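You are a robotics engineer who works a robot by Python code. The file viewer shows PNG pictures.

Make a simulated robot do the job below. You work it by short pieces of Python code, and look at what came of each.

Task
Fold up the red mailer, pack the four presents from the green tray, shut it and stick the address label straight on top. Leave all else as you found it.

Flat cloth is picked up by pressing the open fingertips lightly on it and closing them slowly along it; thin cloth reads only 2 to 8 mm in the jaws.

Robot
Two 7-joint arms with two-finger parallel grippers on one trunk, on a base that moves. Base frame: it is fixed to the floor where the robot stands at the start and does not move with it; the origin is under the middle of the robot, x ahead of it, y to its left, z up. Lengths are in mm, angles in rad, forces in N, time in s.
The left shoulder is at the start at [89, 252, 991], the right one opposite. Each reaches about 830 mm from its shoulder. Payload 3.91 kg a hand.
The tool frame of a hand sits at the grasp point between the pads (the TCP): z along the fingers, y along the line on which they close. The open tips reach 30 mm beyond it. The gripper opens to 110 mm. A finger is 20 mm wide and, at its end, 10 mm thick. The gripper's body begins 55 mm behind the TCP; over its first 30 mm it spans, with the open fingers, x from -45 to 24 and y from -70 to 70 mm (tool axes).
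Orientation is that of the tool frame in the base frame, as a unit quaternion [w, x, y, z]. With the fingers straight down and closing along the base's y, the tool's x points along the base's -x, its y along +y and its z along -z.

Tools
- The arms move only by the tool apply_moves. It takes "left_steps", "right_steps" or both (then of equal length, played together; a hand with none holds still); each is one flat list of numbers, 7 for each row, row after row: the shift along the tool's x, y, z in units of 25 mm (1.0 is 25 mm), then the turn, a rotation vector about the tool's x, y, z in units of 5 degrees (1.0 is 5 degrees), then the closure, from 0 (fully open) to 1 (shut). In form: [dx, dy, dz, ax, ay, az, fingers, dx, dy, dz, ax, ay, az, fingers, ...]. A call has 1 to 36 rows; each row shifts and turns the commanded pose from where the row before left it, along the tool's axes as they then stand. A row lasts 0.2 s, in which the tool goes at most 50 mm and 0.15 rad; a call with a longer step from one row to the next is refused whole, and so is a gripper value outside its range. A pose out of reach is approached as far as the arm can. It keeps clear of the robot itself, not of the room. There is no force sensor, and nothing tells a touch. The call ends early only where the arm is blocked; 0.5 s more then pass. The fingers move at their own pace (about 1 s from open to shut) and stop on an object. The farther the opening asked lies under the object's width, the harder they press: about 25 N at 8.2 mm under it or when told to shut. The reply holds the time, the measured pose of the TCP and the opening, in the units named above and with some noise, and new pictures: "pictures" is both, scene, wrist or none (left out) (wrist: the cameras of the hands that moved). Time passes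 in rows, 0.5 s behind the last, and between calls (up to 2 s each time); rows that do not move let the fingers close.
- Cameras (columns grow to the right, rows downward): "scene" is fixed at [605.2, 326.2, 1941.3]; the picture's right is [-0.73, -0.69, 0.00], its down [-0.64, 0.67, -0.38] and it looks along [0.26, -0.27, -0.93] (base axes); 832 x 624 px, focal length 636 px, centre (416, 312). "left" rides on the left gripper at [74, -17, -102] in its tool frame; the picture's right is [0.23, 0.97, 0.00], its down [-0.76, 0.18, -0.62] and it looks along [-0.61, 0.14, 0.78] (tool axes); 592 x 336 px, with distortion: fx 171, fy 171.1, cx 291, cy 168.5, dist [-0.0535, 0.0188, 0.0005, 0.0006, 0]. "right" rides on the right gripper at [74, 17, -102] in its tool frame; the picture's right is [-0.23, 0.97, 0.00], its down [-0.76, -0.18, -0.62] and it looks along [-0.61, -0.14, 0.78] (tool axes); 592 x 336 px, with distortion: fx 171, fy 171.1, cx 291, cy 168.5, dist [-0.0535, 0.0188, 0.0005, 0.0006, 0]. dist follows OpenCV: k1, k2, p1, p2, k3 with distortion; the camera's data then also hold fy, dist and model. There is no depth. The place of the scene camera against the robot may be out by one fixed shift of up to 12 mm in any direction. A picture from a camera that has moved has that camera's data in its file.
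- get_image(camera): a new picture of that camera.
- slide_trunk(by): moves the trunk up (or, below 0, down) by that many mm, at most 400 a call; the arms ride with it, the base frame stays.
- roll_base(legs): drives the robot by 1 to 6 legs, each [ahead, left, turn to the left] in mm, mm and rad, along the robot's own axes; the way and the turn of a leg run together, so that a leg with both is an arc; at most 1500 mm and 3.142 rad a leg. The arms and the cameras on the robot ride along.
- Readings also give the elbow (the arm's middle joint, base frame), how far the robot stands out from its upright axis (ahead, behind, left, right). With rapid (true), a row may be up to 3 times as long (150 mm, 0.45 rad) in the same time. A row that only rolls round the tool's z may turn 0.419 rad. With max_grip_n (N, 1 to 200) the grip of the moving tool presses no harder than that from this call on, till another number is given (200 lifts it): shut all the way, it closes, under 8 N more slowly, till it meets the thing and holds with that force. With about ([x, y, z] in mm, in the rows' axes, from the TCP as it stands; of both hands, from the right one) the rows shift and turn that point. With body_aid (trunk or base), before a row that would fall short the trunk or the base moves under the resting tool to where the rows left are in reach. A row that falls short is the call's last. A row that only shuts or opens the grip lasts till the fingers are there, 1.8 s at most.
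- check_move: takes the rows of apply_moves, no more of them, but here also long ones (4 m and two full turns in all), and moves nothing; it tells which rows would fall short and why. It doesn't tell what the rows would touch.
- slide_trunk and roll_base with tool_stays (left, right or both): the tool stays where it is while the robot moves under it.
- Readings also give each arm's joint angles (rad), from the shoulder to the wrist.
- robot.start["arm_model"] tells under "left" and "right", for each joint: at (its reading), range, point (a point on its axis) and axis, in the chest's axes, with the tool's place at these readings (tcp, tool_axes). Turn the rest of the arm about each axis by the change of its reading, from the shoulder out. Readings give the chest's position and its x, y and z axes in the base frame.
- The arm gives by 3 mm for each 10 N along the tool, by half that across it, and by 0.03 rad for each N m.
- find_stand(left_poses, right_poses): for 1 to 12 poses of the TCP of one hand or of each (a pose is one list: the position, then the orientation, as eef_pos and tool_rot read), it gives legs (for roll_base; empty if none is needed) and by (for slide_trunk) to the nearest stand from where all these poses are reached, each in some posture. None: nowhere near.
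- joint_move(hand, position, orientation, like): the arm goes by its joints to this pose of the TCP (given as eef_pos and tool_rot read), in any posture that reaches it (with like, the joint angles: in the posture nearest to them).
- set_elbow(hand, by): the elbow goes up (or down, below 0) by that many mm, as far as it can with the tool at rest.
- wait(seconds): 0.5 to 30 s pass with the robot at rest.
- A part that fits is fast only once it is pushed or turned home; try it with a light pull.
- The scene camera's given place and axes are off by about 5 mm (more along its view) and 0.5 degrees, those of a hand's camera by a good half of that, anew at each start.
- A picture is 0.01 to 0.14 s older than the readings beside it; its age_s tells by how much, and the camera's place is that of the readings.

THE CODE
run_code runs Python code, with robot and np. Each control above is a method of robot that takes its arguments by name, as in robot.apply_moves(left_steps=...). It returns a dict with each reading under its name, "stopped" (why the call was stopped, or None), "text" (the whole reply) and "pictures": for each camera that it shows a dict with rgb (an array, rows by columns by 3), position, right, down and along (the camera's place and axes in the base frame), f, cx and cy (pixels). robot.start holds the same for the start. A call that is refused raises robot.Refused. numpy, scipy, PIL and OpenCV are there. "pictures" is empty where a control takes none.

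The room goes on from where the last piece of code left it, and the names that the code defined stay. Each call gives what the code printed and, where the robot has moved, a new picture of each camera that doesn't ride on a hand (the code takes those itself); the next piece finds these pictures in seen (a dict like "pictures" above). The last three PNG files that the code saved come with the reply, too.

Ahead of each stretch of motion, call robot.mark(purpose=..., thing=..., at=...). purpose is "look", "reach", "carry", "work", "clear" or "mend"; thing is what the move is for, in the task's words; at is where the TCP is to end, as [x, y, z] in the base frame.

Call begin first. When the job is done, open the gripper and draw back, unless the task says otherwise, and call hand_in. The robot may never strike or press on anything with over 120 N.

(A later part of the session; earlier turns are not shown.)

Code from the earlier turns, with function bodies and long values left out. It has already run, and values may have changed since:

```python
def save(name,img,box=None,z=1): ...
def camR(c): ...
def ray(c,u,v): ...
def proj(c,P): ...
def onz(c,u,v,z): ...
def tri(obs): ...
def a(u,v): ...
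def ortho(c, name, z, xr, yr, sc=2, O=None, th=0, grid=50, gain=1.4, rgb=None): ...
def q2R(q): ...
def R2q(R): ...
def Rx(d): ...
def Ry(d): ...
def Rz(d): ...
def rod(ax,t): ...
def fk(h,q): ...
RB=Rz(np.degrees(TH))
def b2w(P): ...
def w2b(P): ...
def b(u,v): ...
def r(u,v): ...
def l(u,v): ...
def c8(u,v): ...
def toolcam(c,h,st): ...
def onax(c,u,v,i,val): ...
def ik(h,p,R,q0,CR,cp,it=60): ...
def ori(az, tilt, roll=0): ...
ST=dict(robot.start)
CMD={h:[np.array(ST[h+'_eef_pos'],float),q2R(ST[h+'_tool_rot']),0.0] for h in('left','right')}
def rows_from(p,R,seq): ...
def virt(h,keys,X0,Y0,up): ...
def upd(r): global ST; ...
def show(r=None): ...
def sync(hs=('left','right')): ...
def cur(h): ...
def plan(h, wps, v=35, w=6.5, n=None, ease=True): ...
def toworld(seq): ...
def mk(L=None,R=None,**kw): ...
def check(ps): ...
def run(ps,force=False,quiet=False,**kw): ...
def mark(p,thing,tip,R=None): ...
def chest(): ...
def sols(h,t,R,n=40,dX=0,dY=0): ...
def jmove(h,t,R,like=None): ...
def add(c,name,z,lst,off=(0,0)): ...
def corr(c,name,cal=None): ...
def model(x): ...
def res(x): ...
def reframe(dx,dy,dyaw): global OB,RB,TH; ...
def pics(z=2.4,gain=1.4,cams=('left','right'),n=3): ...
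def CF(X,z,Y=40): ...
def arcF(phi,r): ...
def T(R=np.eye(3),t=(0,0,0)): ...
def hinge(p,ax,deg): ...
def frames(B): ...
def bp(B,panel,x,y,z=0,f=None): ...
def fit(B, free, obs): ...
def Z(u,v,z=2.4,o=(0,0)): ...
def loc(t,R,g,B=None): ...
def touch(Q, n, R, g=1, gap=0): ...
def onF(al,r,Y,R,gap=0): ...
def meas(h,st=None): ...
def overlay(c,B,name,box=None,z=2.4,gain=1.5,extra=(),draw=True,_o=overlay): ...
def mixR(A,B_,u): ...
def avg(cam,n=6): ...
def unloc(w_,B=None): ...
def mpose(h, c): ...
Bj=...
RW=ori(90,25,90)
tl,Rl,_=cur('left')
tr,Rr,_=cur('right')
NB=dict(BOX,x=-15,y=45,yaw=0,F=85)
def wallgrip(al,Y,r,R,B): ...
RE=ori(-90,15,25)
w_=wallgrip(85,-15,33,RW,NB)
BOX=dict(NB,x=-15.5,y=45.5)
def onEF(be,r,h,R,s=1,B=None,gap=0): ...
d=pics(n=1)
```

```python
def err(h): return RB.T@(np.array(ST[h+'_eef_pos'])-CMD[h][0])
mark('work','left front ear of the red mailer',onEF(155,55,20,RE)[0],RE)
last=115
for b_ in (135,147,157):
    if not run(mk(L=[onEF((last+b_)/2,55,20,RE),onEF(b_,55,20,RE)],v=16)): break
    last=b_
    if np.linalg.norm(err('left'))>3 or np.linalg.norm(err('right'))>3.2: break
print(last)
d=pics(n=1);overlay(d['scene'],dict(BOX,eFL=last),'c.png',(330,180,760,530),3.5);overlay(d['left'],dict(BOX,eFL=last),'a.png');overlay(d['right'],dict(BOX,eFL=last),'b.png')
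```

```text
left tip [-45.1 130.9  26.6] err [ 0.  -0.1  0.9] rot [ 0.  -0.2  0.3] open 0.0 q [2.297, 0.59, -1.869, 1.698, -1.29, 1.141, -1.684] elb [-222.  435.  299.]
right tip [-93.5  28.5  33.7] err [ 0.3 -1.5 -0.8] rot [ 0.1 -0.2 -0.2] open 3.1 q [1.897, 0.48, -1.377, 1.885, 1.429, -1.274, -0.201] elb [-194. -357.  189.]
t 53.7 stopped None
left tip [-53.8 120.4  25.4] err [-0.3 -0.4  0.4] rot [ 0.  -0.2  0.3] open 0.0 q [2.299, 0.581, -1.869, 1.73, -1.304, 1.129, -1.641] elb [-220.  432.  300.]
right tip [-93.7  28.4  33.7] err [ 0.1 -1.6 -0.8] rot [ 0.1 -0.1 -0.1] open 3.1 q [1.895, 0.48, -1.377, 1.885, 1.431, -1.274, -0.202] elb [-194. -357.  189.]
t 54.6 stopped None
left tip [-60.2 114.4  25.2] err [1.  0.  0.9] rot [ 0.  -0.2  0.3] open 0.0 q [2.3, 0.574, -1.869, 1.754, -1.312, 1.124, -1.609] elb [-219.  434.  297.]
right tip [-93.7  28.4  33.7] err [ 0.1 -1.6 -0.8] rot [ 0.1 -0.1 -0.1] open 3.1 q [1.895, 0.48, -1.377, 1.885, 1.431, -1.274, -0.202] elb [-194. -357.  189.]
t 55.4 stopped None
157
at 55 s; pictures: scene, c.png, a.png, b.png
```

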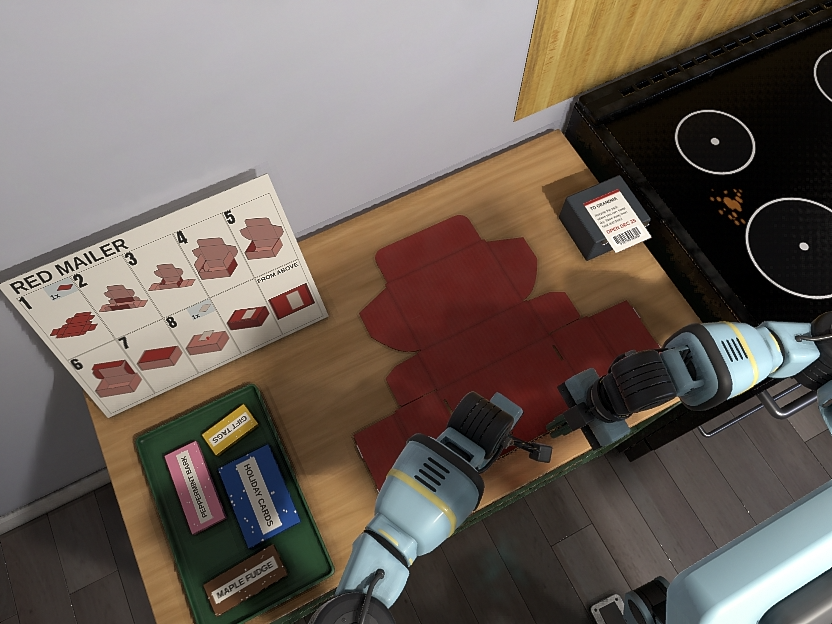

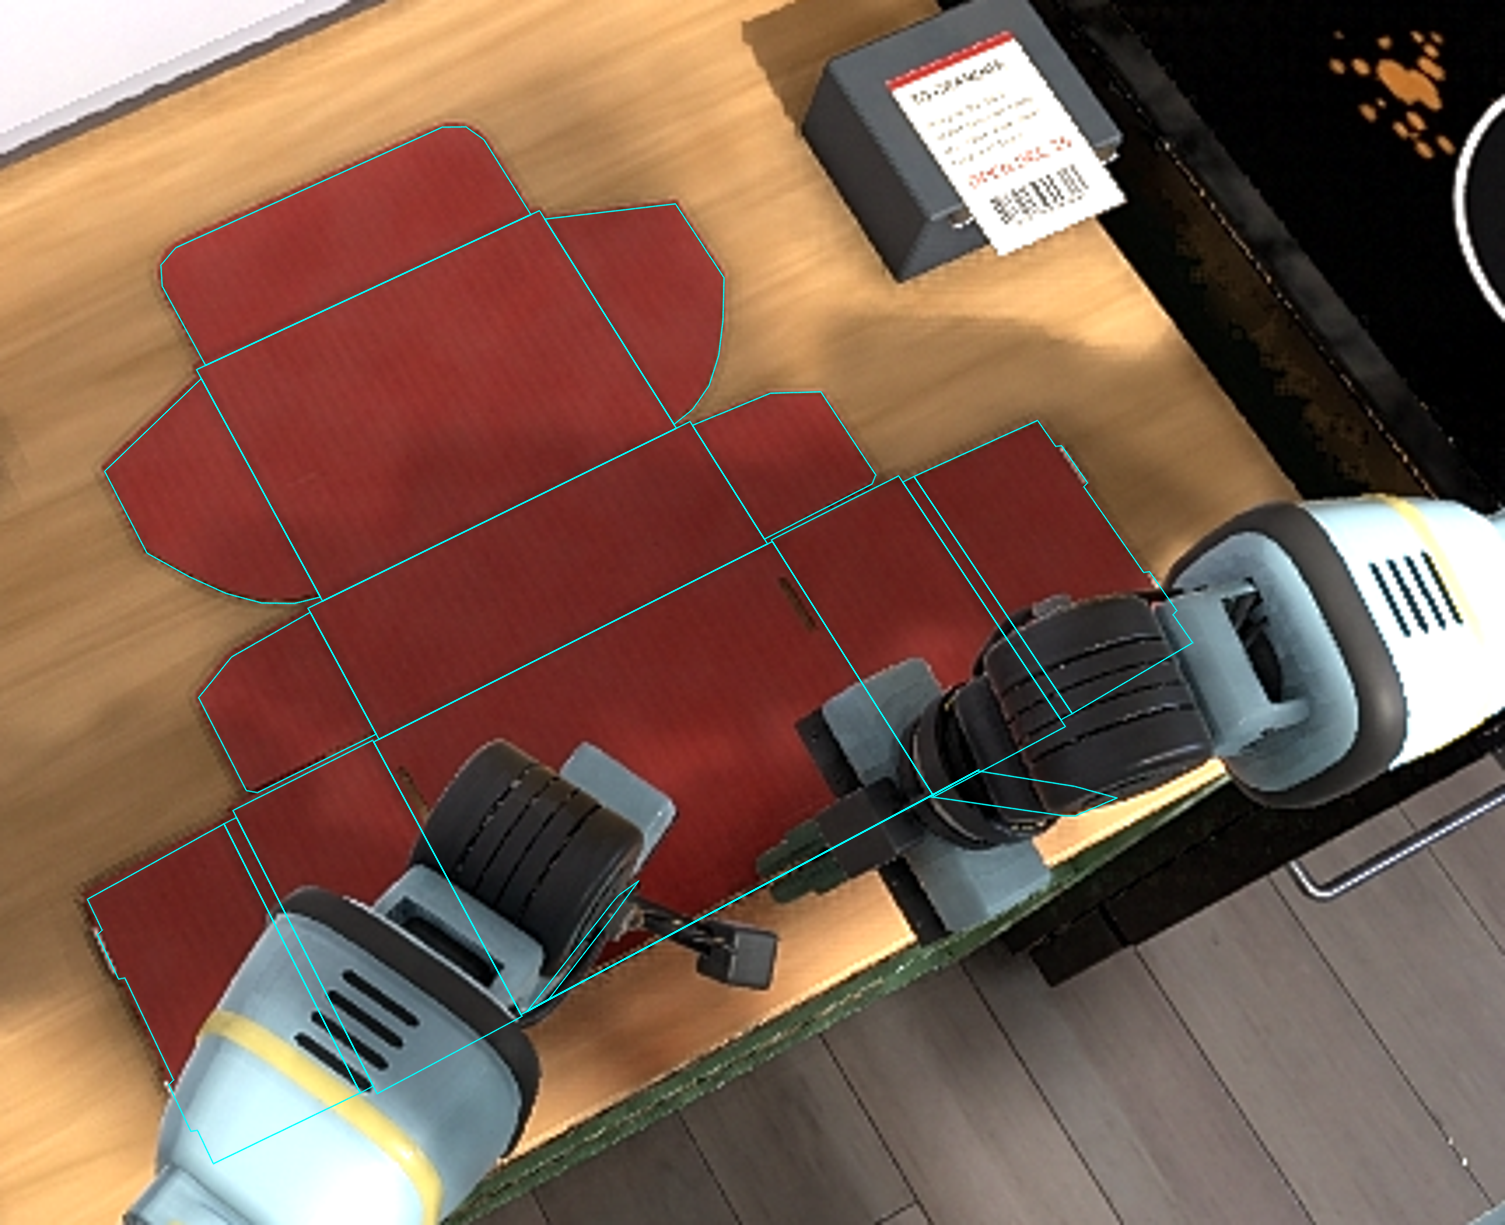

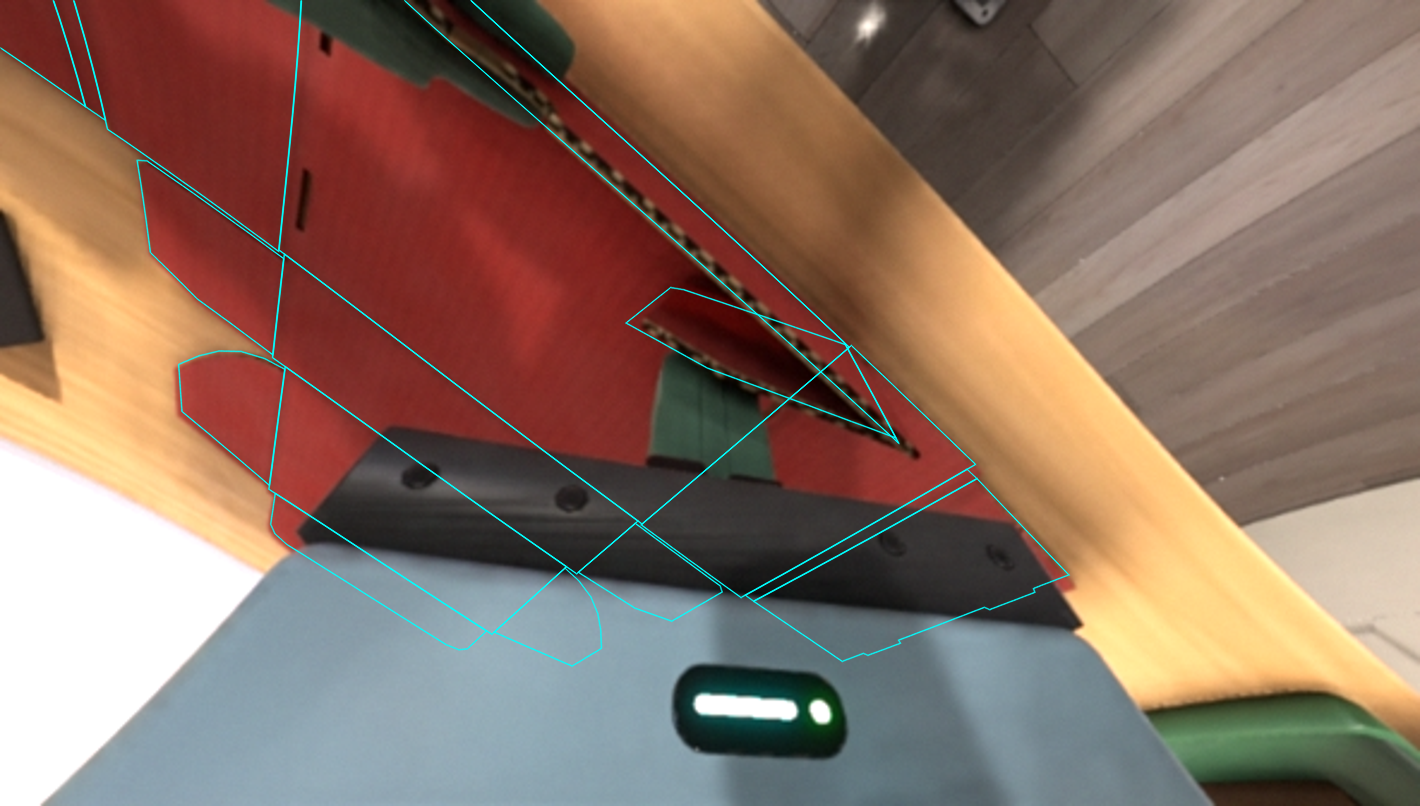

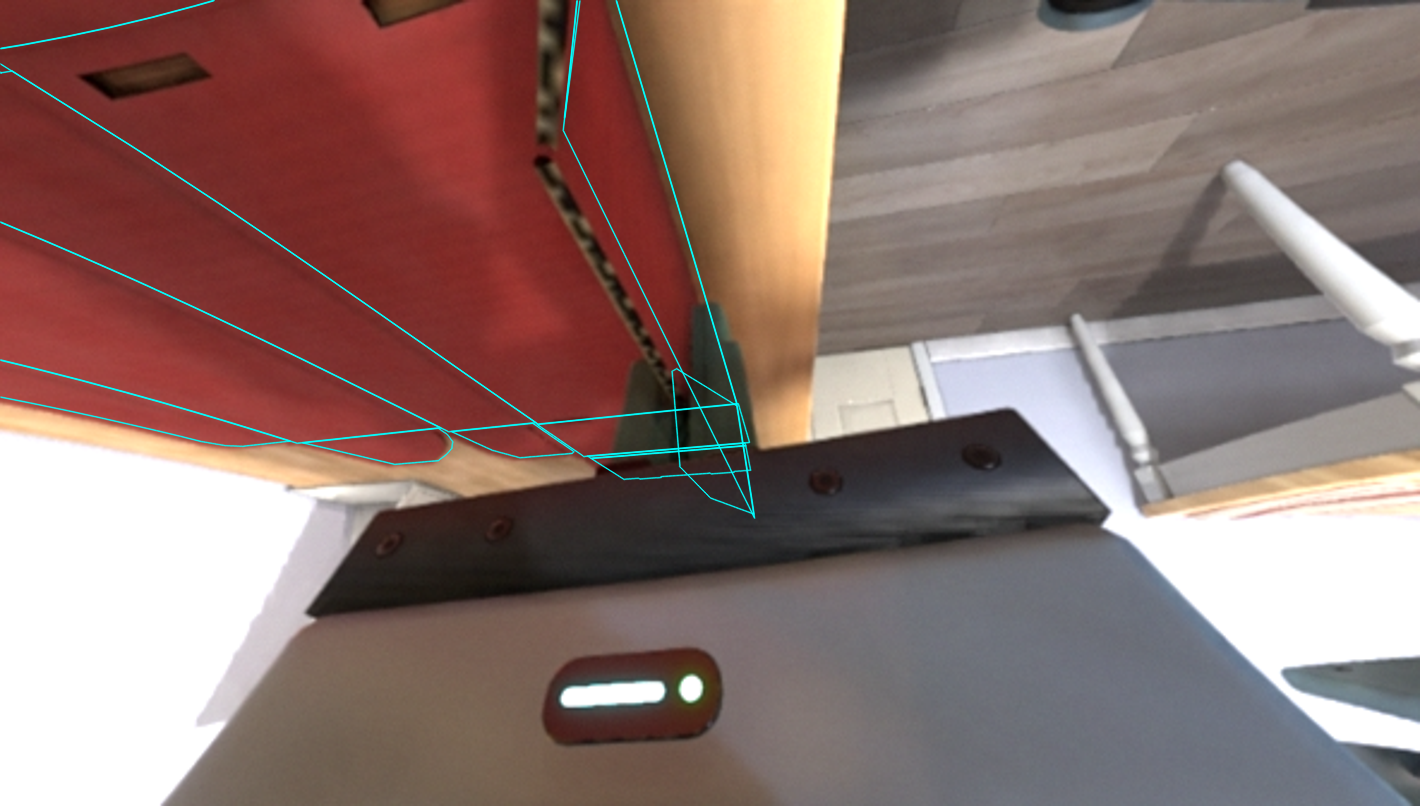

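```python
run(mk(L=[onEF(166,55,20,RE)],v=16))
if np.linalg.norm(err('left'))<3: upd(robot.wait(seconds=2))
mark('clear','left front ear of the red mailer',loc([20,200,100],RE,1)[0],RE)
run(mk(L=[onEF(b_,57,22,RE) for b_ in (150,130,110,90,72)]+[loc([-10,175,55],RE,1),loc([20,200,100],RE,1)],v=32))
d=pics(n=1);overlay(d['scene'],dict(BOX,eFL=85),'c.png',(330,180,760,530),3.5);overlay(d['left'],dict(BOX,eFL=85),'a.png');overlay(d['right'],dict(BOX,eFL=85),'b.png')
```

```text
left tip [-69.3 108.6  25. ] err [-1.8 -1.6  1.3] rot [ 0.  -0.2  0.3] open 0.0 q [2.311, 0.569, -1.883, 1.778, -1.314, 1.107, -1.585] elb [-218.  429.  301.]
right tip [-94.   28.5  33.7] err [-0.2 -1.5 -0.8] rot [ 0.  -0.1  0.1] open 3.1 q [1.895, 0.48, -1.377, 1.883, 1.433, -1.274, -0.208] elb [-194. -357.  189.]
t 56.1 stopped None
left tip [  3.5 246.5  99.9] err [-1.1  1.  -0.1] rot [-0.  -0.1  0.2] open 0.0 q [2.372, 0.742, -1.806, 1.471, -1.161, 1.381, -2.03] elb [-251.  479.  315.]
right tip [-94.   28.7  33.7] err [-0.1 -1.3 -0.8] rot [ 0.  -0.1  0.1] open 3.1 q [1.901, 0.482, -1.388, 1.881, 1.436, -1.265, -0.206] elb [-199. -358.  194.]
t 60.1 stopped None
at 60 s; pictures: scene, c.png, a.png, b.png
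```

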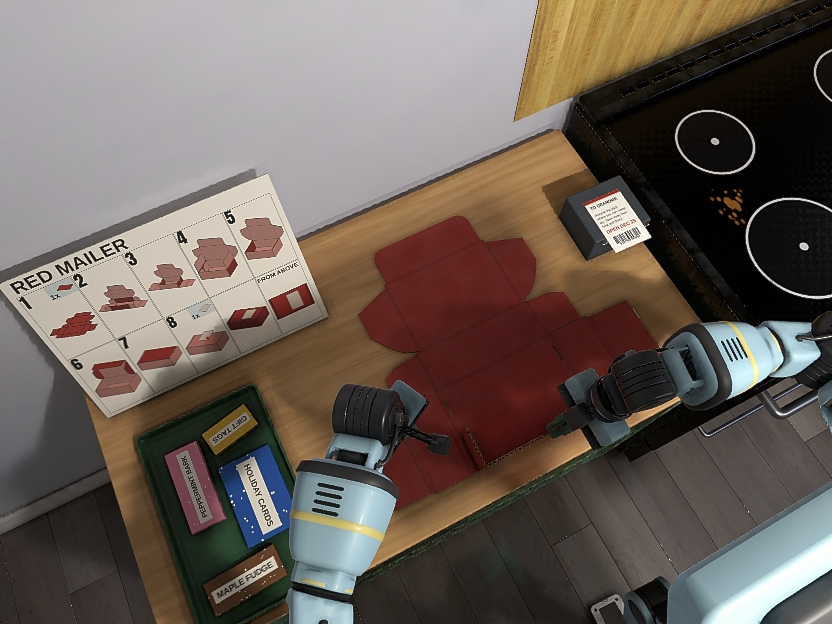

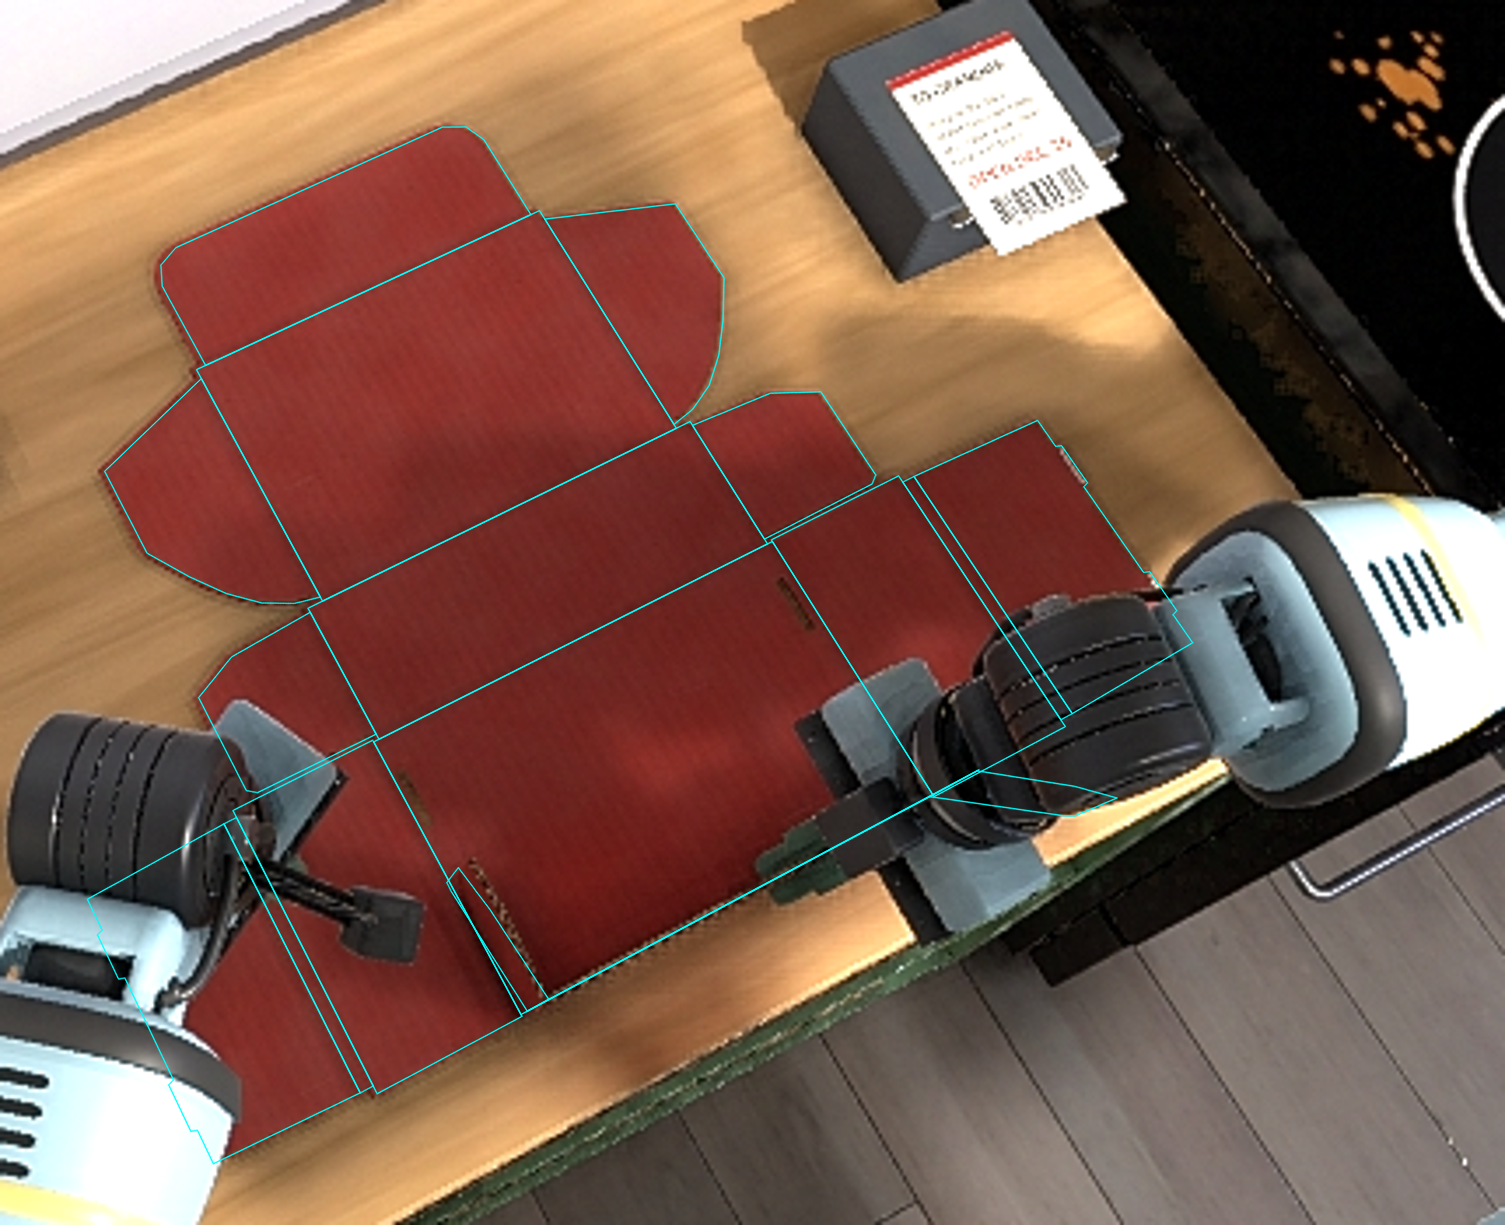

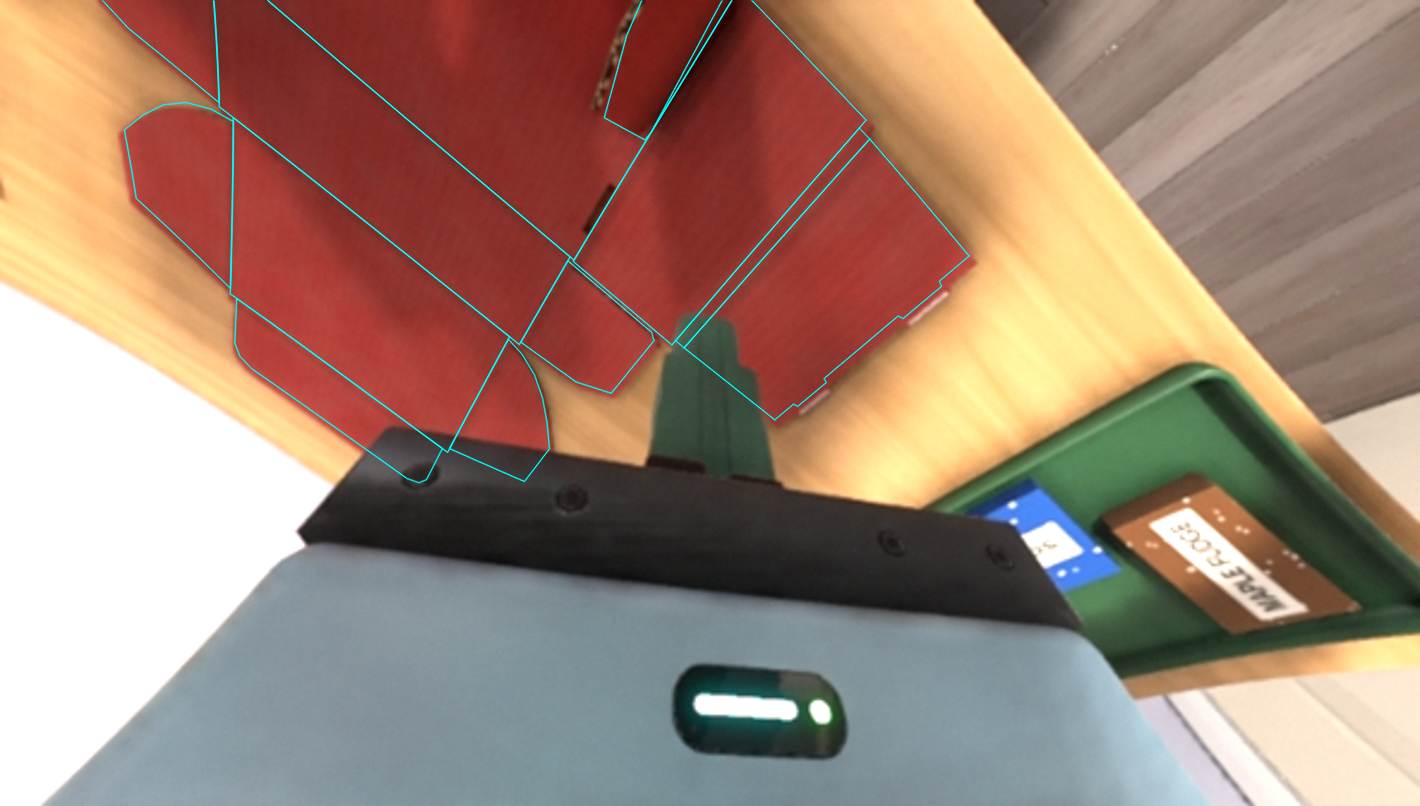

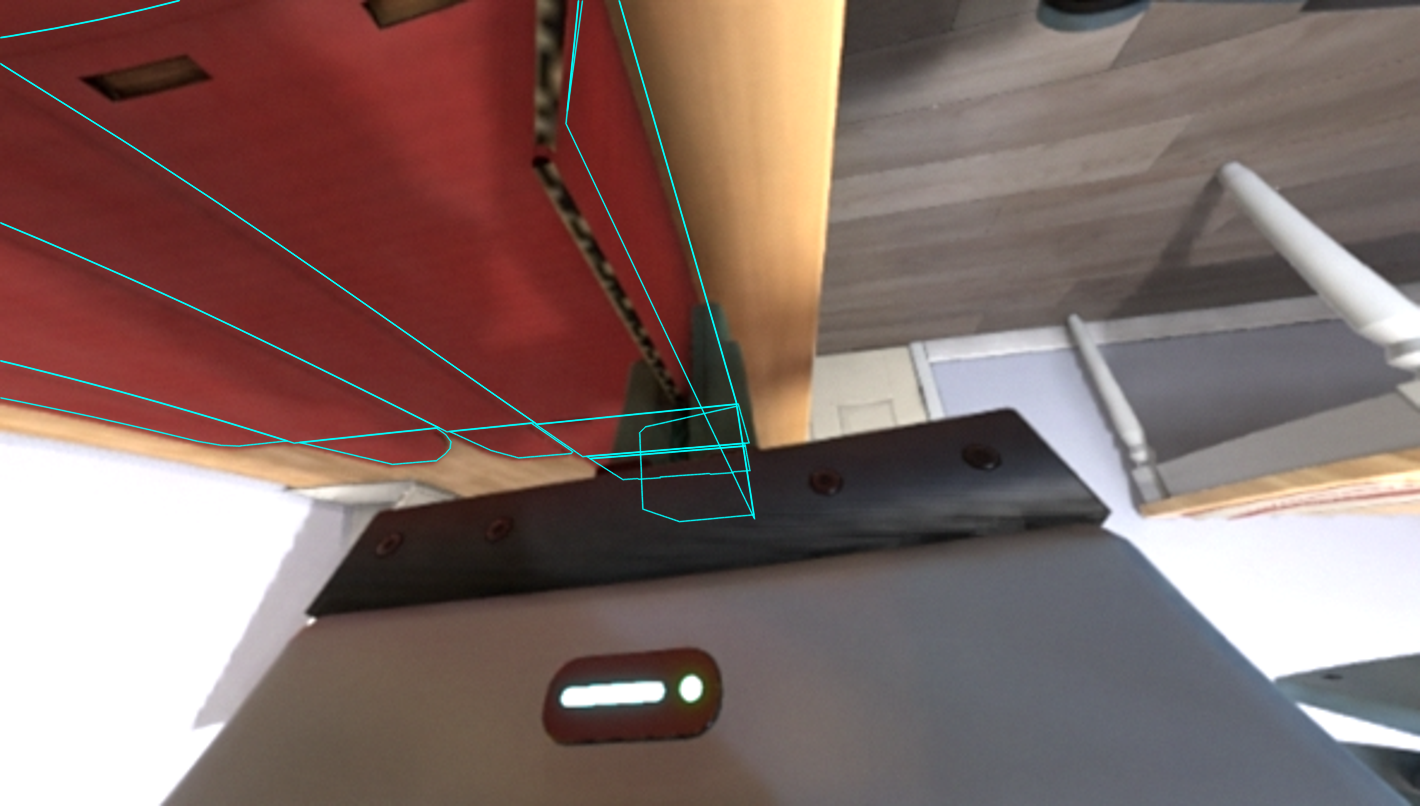

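```python
BOX=dict(BOX,eFL=92,y=46.5)
def side_tip(y,z,lean,X,s=1,B=None,g=1):
    # shut fingers, flat side toward the box; (y,z) is the inner corner of the tip; lean = hand leans outward
    R=ori(-90*s,lean,90*s);n=np.array([0,-s*np.cos(np.radians(lean)),np.sin(np.radians(lean))])
    return loc(np.array([X,s*y,z])-9.5*n,R,g,B)
mark('reach','left back ear of the red mailer',side_tip(192,0,0,110)[0])
run(mk(L=[side_tip(196,30,0,108),side_tip(192,6,0,110)],v=30))
d=pics(n=1);overlay(d['left'],BOX,'a.png');overlay(d['left'],BOX,'b.png',(220,80,380,190),9,draw=True);overlay(d['scene'],BOX,'c.png',(300,180,730,530),3.5)
```

```text
left tip [ 94.7 247.2   6.6] err [ 0.2 -0.6  0.6] rot [-0.2 -0.1  0.2] open 0.0 q [2.265, 0.353, -2.023, 0.922, -1.201, 1.356, -1.084] elb [-188.  367.  281.]
right tip [-93.9  28.8  33.6] err [-0.1 -1.2 -0.9] rot [ 0. -0. -0.] open 3.1 q [1.916, 0.48, -1.377, 1.887, 1.445, -1.278, -0.201] elb [-194. -357.  191.]
t 63.3 stopped None
at 63 s; pictures: scene, a.png, b.png, c.png
```

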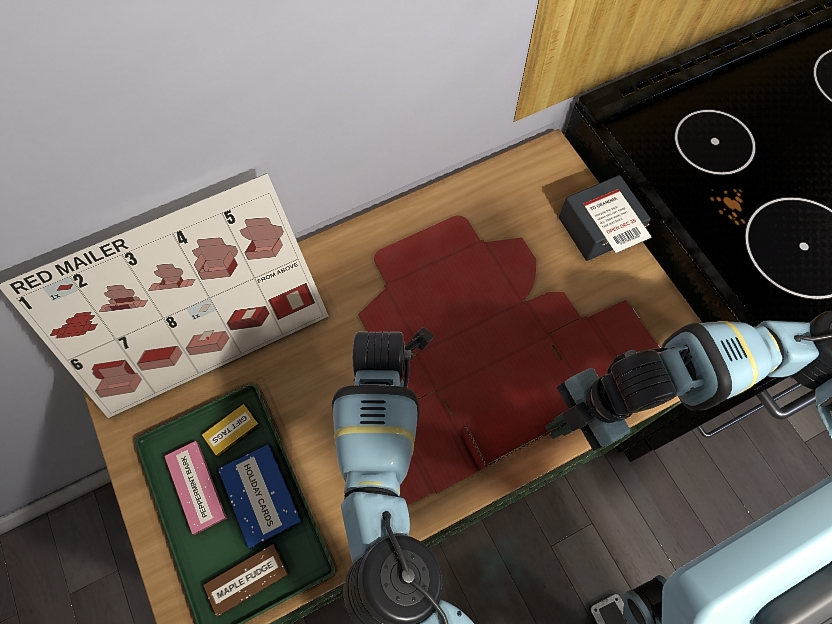

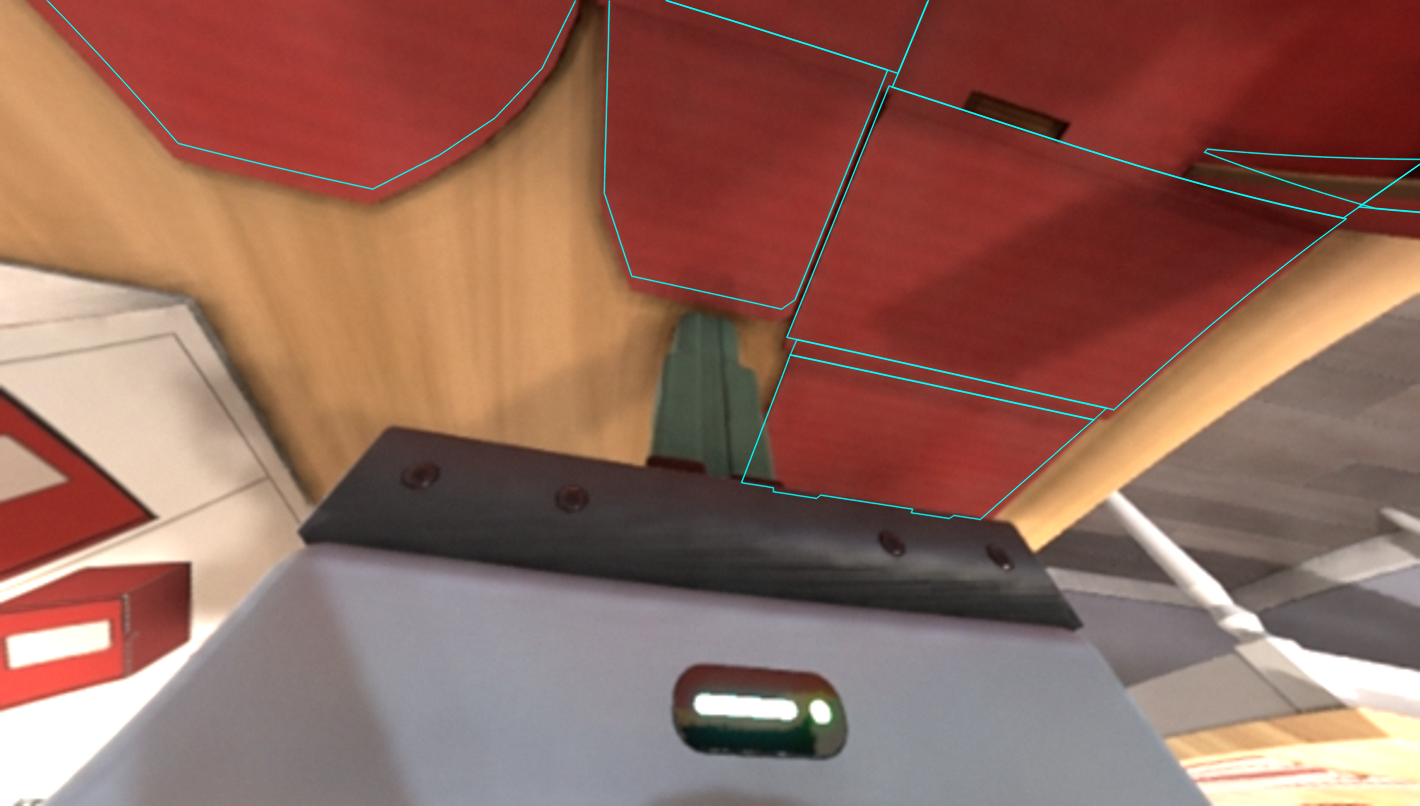

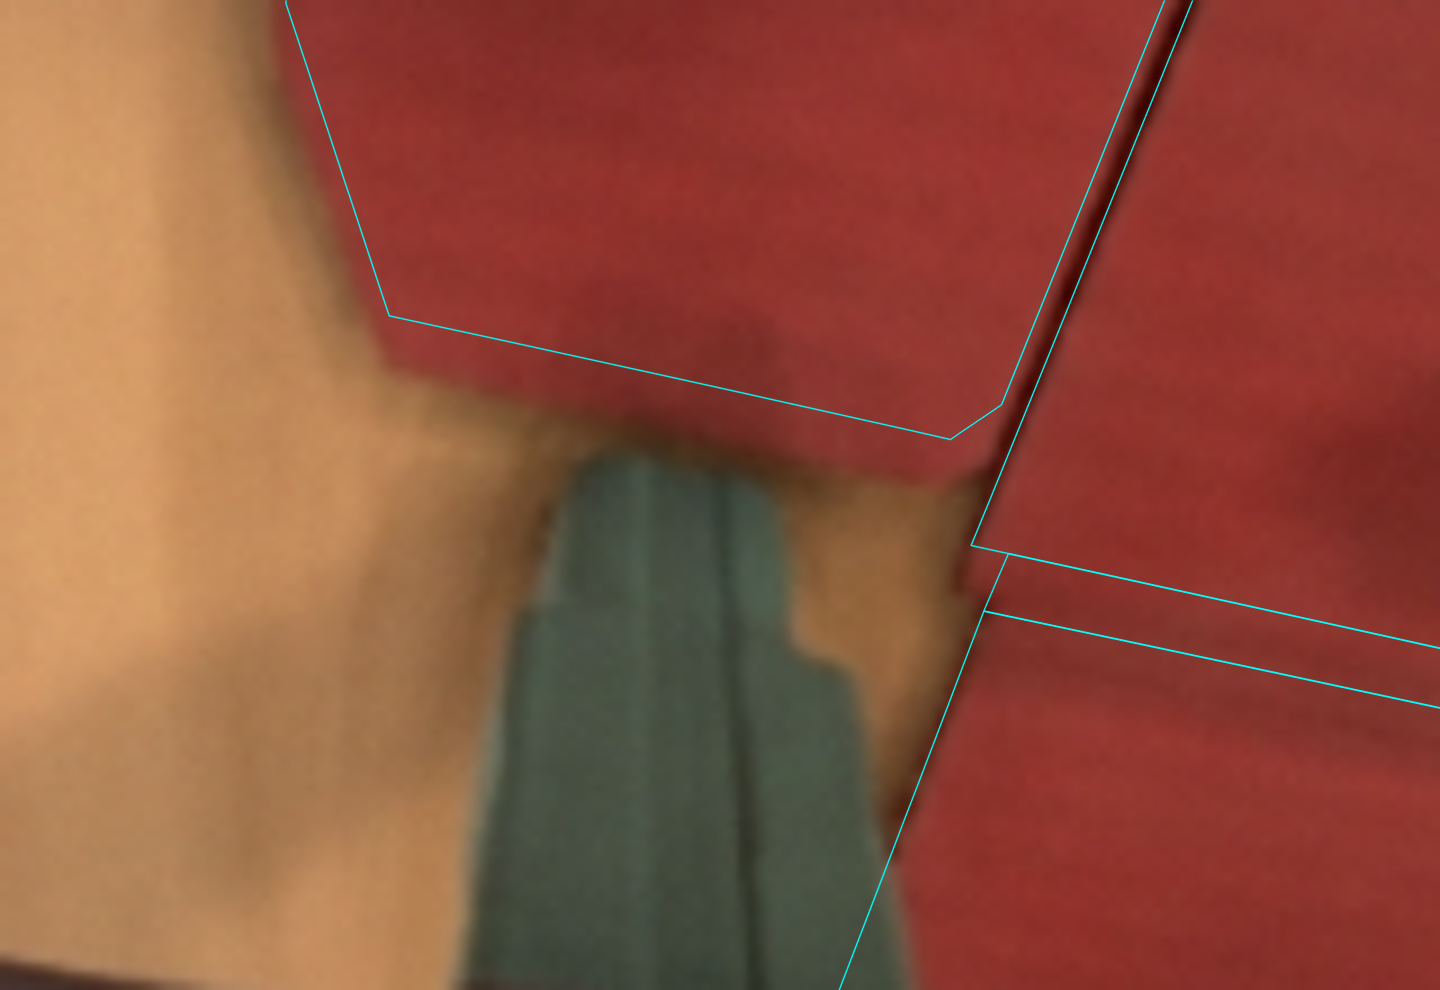

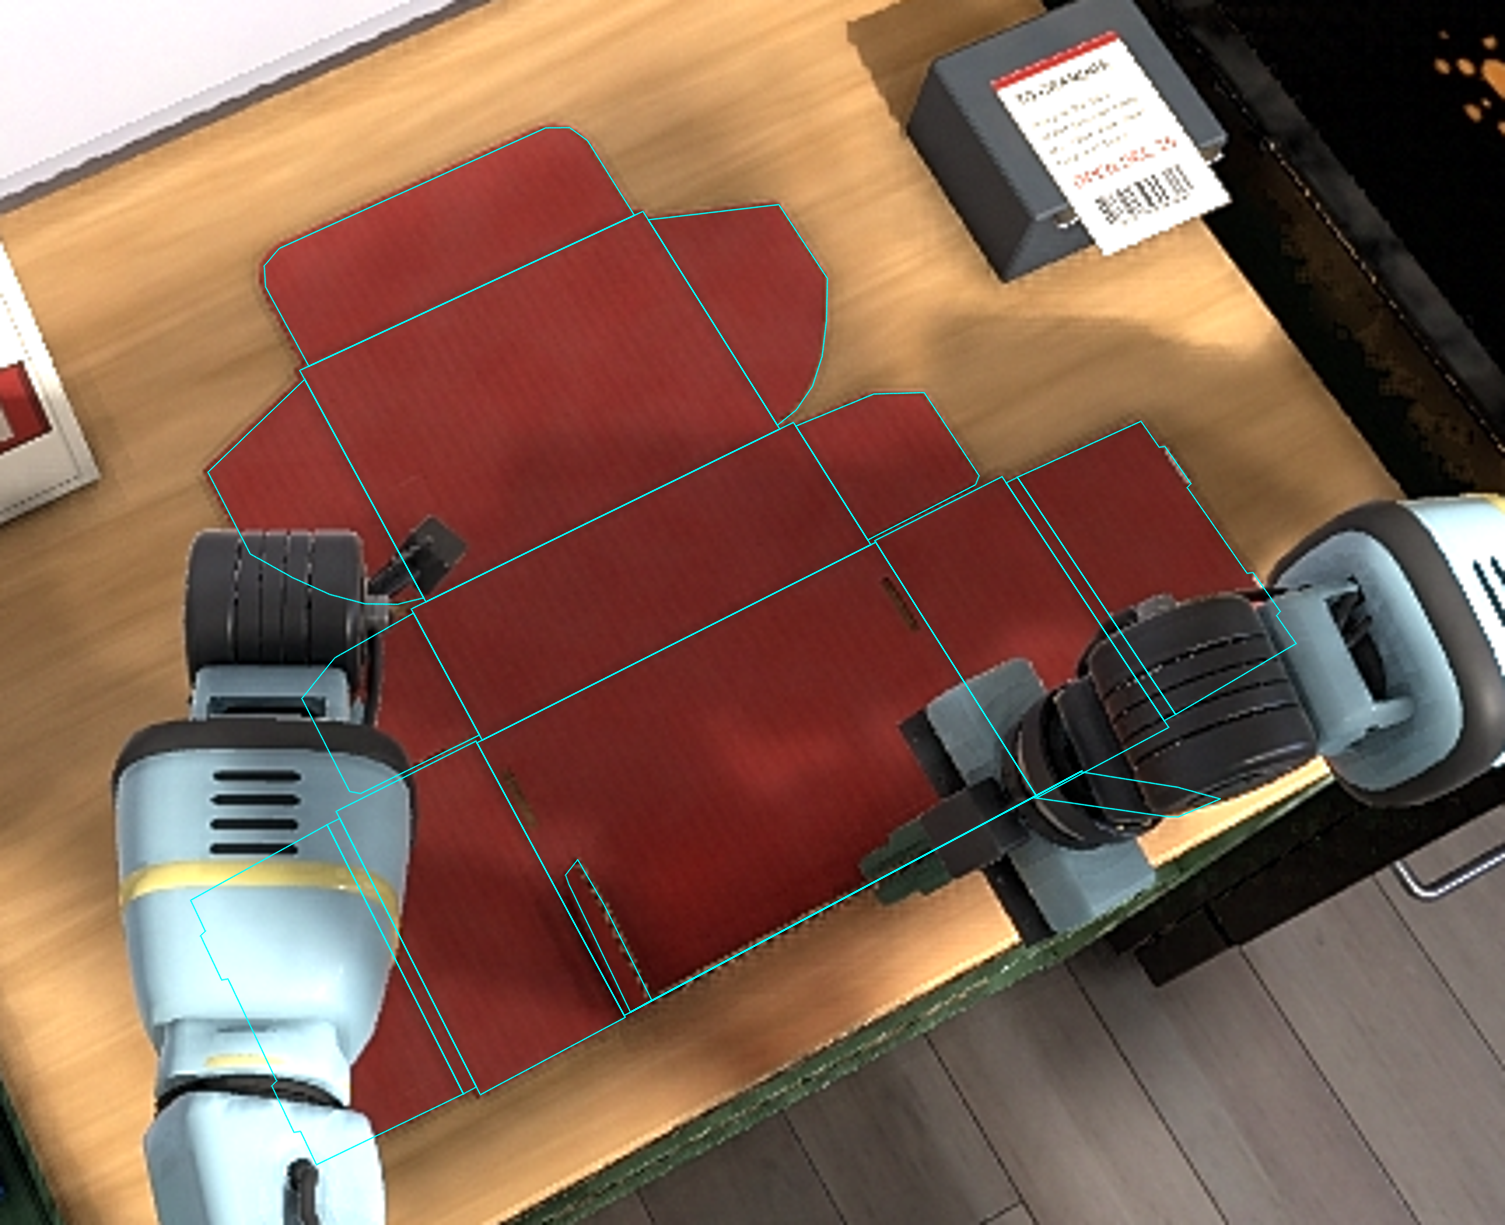

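```python
lc=d['left'];o=(220,80)
ob=[(lc,'eBL',(137.3,186.5,1.5),Z(388,370,9,o)),(lc,'oL',(77,197,1.5),Z(960,596,9,o)),(lc,'wL',(272,176,1.5),Z(176,156)),(lc,'wL',(220,176,1.5),Z(371,203)),(lc,'floor',(57,108.5,1.5),Z(973,91)),(lc,'floor',(25,108.5,1.5),Z(1070,123)),(lc,'oL',(-77,197,1.5),Z(1108,420)),(lc,'floor',(77,116.5,1.5),Z(886,92))]
Bl=fit(BOX,['x','y','yaw'],ob);Bl2=fit(BOX,['x','y','yaw','z'],ob)
print('tip px',proj(lc,b2w(meas('left')[0]+9.5*meas('left')[1][:,0]))*2.4)
overlay(lc,Bl,'a.png')
```

```text
{'x': -16.9, 'y': 51.8, 'yaw': -0.5} res [1.1 0.7 1.4 0.8 2.  0.6 1.3 3.6]
{'x': -16.9, 'y': 51.8, 'yaw': -0.5, 'z': 0.7} res [1.  0.4 0.4 0.2 1.7 1.2 1.3 3.7]
tip px [[705.07 311.23]]
at 63 s; pictures: a.png
```

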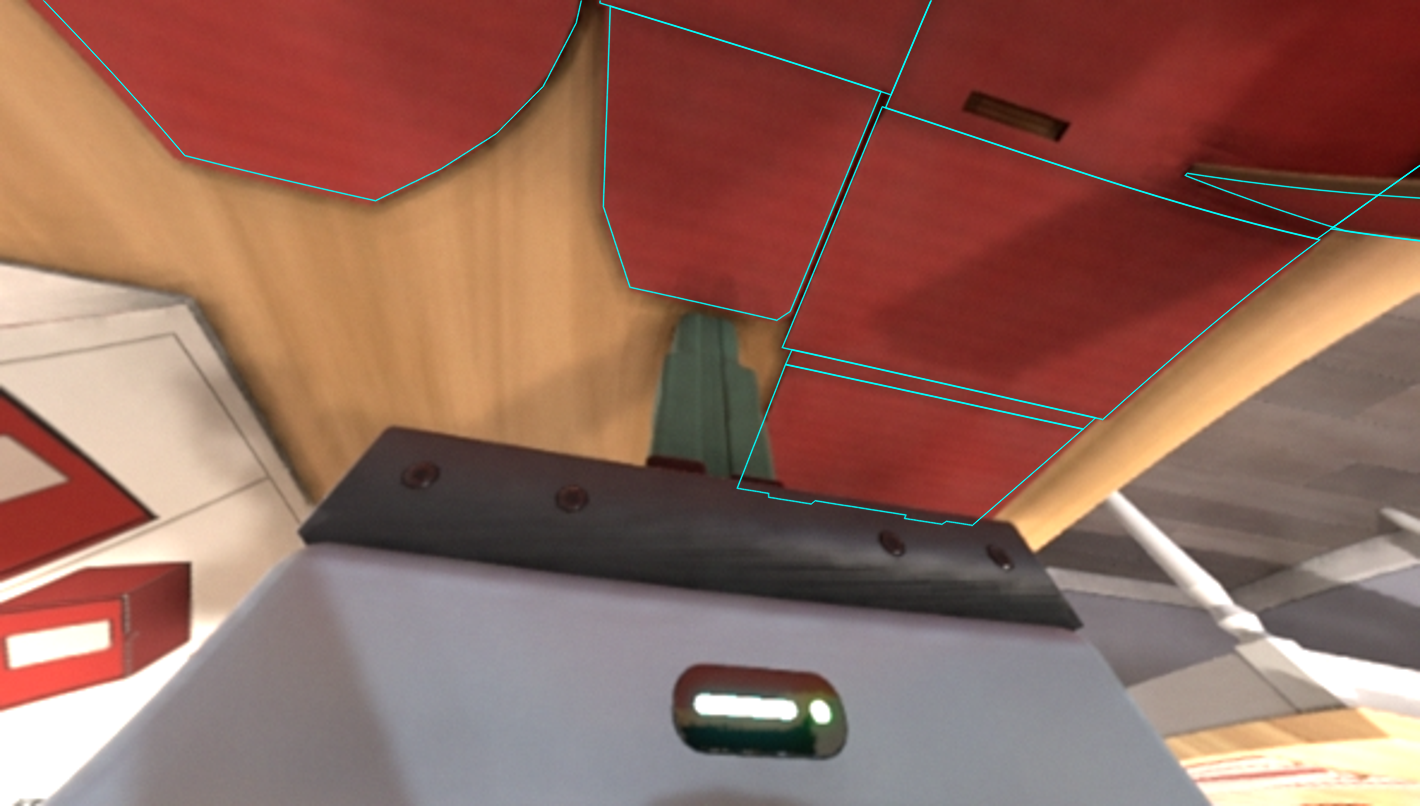

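```python
BL=dict(BOX,x=-16,y=50.3,yaw=0)
def earB(phi,r,lean,s=1,B=None,X=110):
    p=np.radians(phi);return side_tip(115+r*np.cos(p),1.6+r*np.sin(p),lean,X,s,B)
mark('work','left back ear of the red mailer',earB(35,66,20,1,BL)[0])
run(mk(L=[side_tip(189.5,2,0,110,1,BL),side_tip(189,-.6,0,110,1,BL)],v=8),quiet=True);print(err('left'))
run(mk(L=[side_tip(183.5,-.4,0,110,1,BL),earB(4,68.3,0,1,BL),earB(12,68,6,1,BL),earB(23,67.5,13,1,BL),earB(35,66.5,20,1,BL)],v=7))
d=pics(n=1);overlay(d['left'],dict(BL,eBL=37),'a.png');overlay(d['scene'],dict(BOX,eBL=37),'c.png',(300,180,730,530),3.5)
```

```text
[-0.71 -0.57  1.5 ]
left tip [ 93.4 229.6  37.6] err [-0.7  1.   1.1] rot [-0.2 -0.1  0.1] open 0.0 q [2.206, 0.468, -1.857, 0.913, -1.014, 1.318, -1.222] elb [-198.  398.  275.]
right tip [-93.8  28.4  33.6] err [-0.  -1.7 -0.9] rot [ 0.1 -0.2 -0.2] open 3.1 q [1.901, 0.482, -1.388, 1.883, 1.433, -1.267, -0.201] elb [-199. -359.  195.]
t 66.0 stopped None
at 66 s; pictures: scene, b.png, a.png, c.png
```

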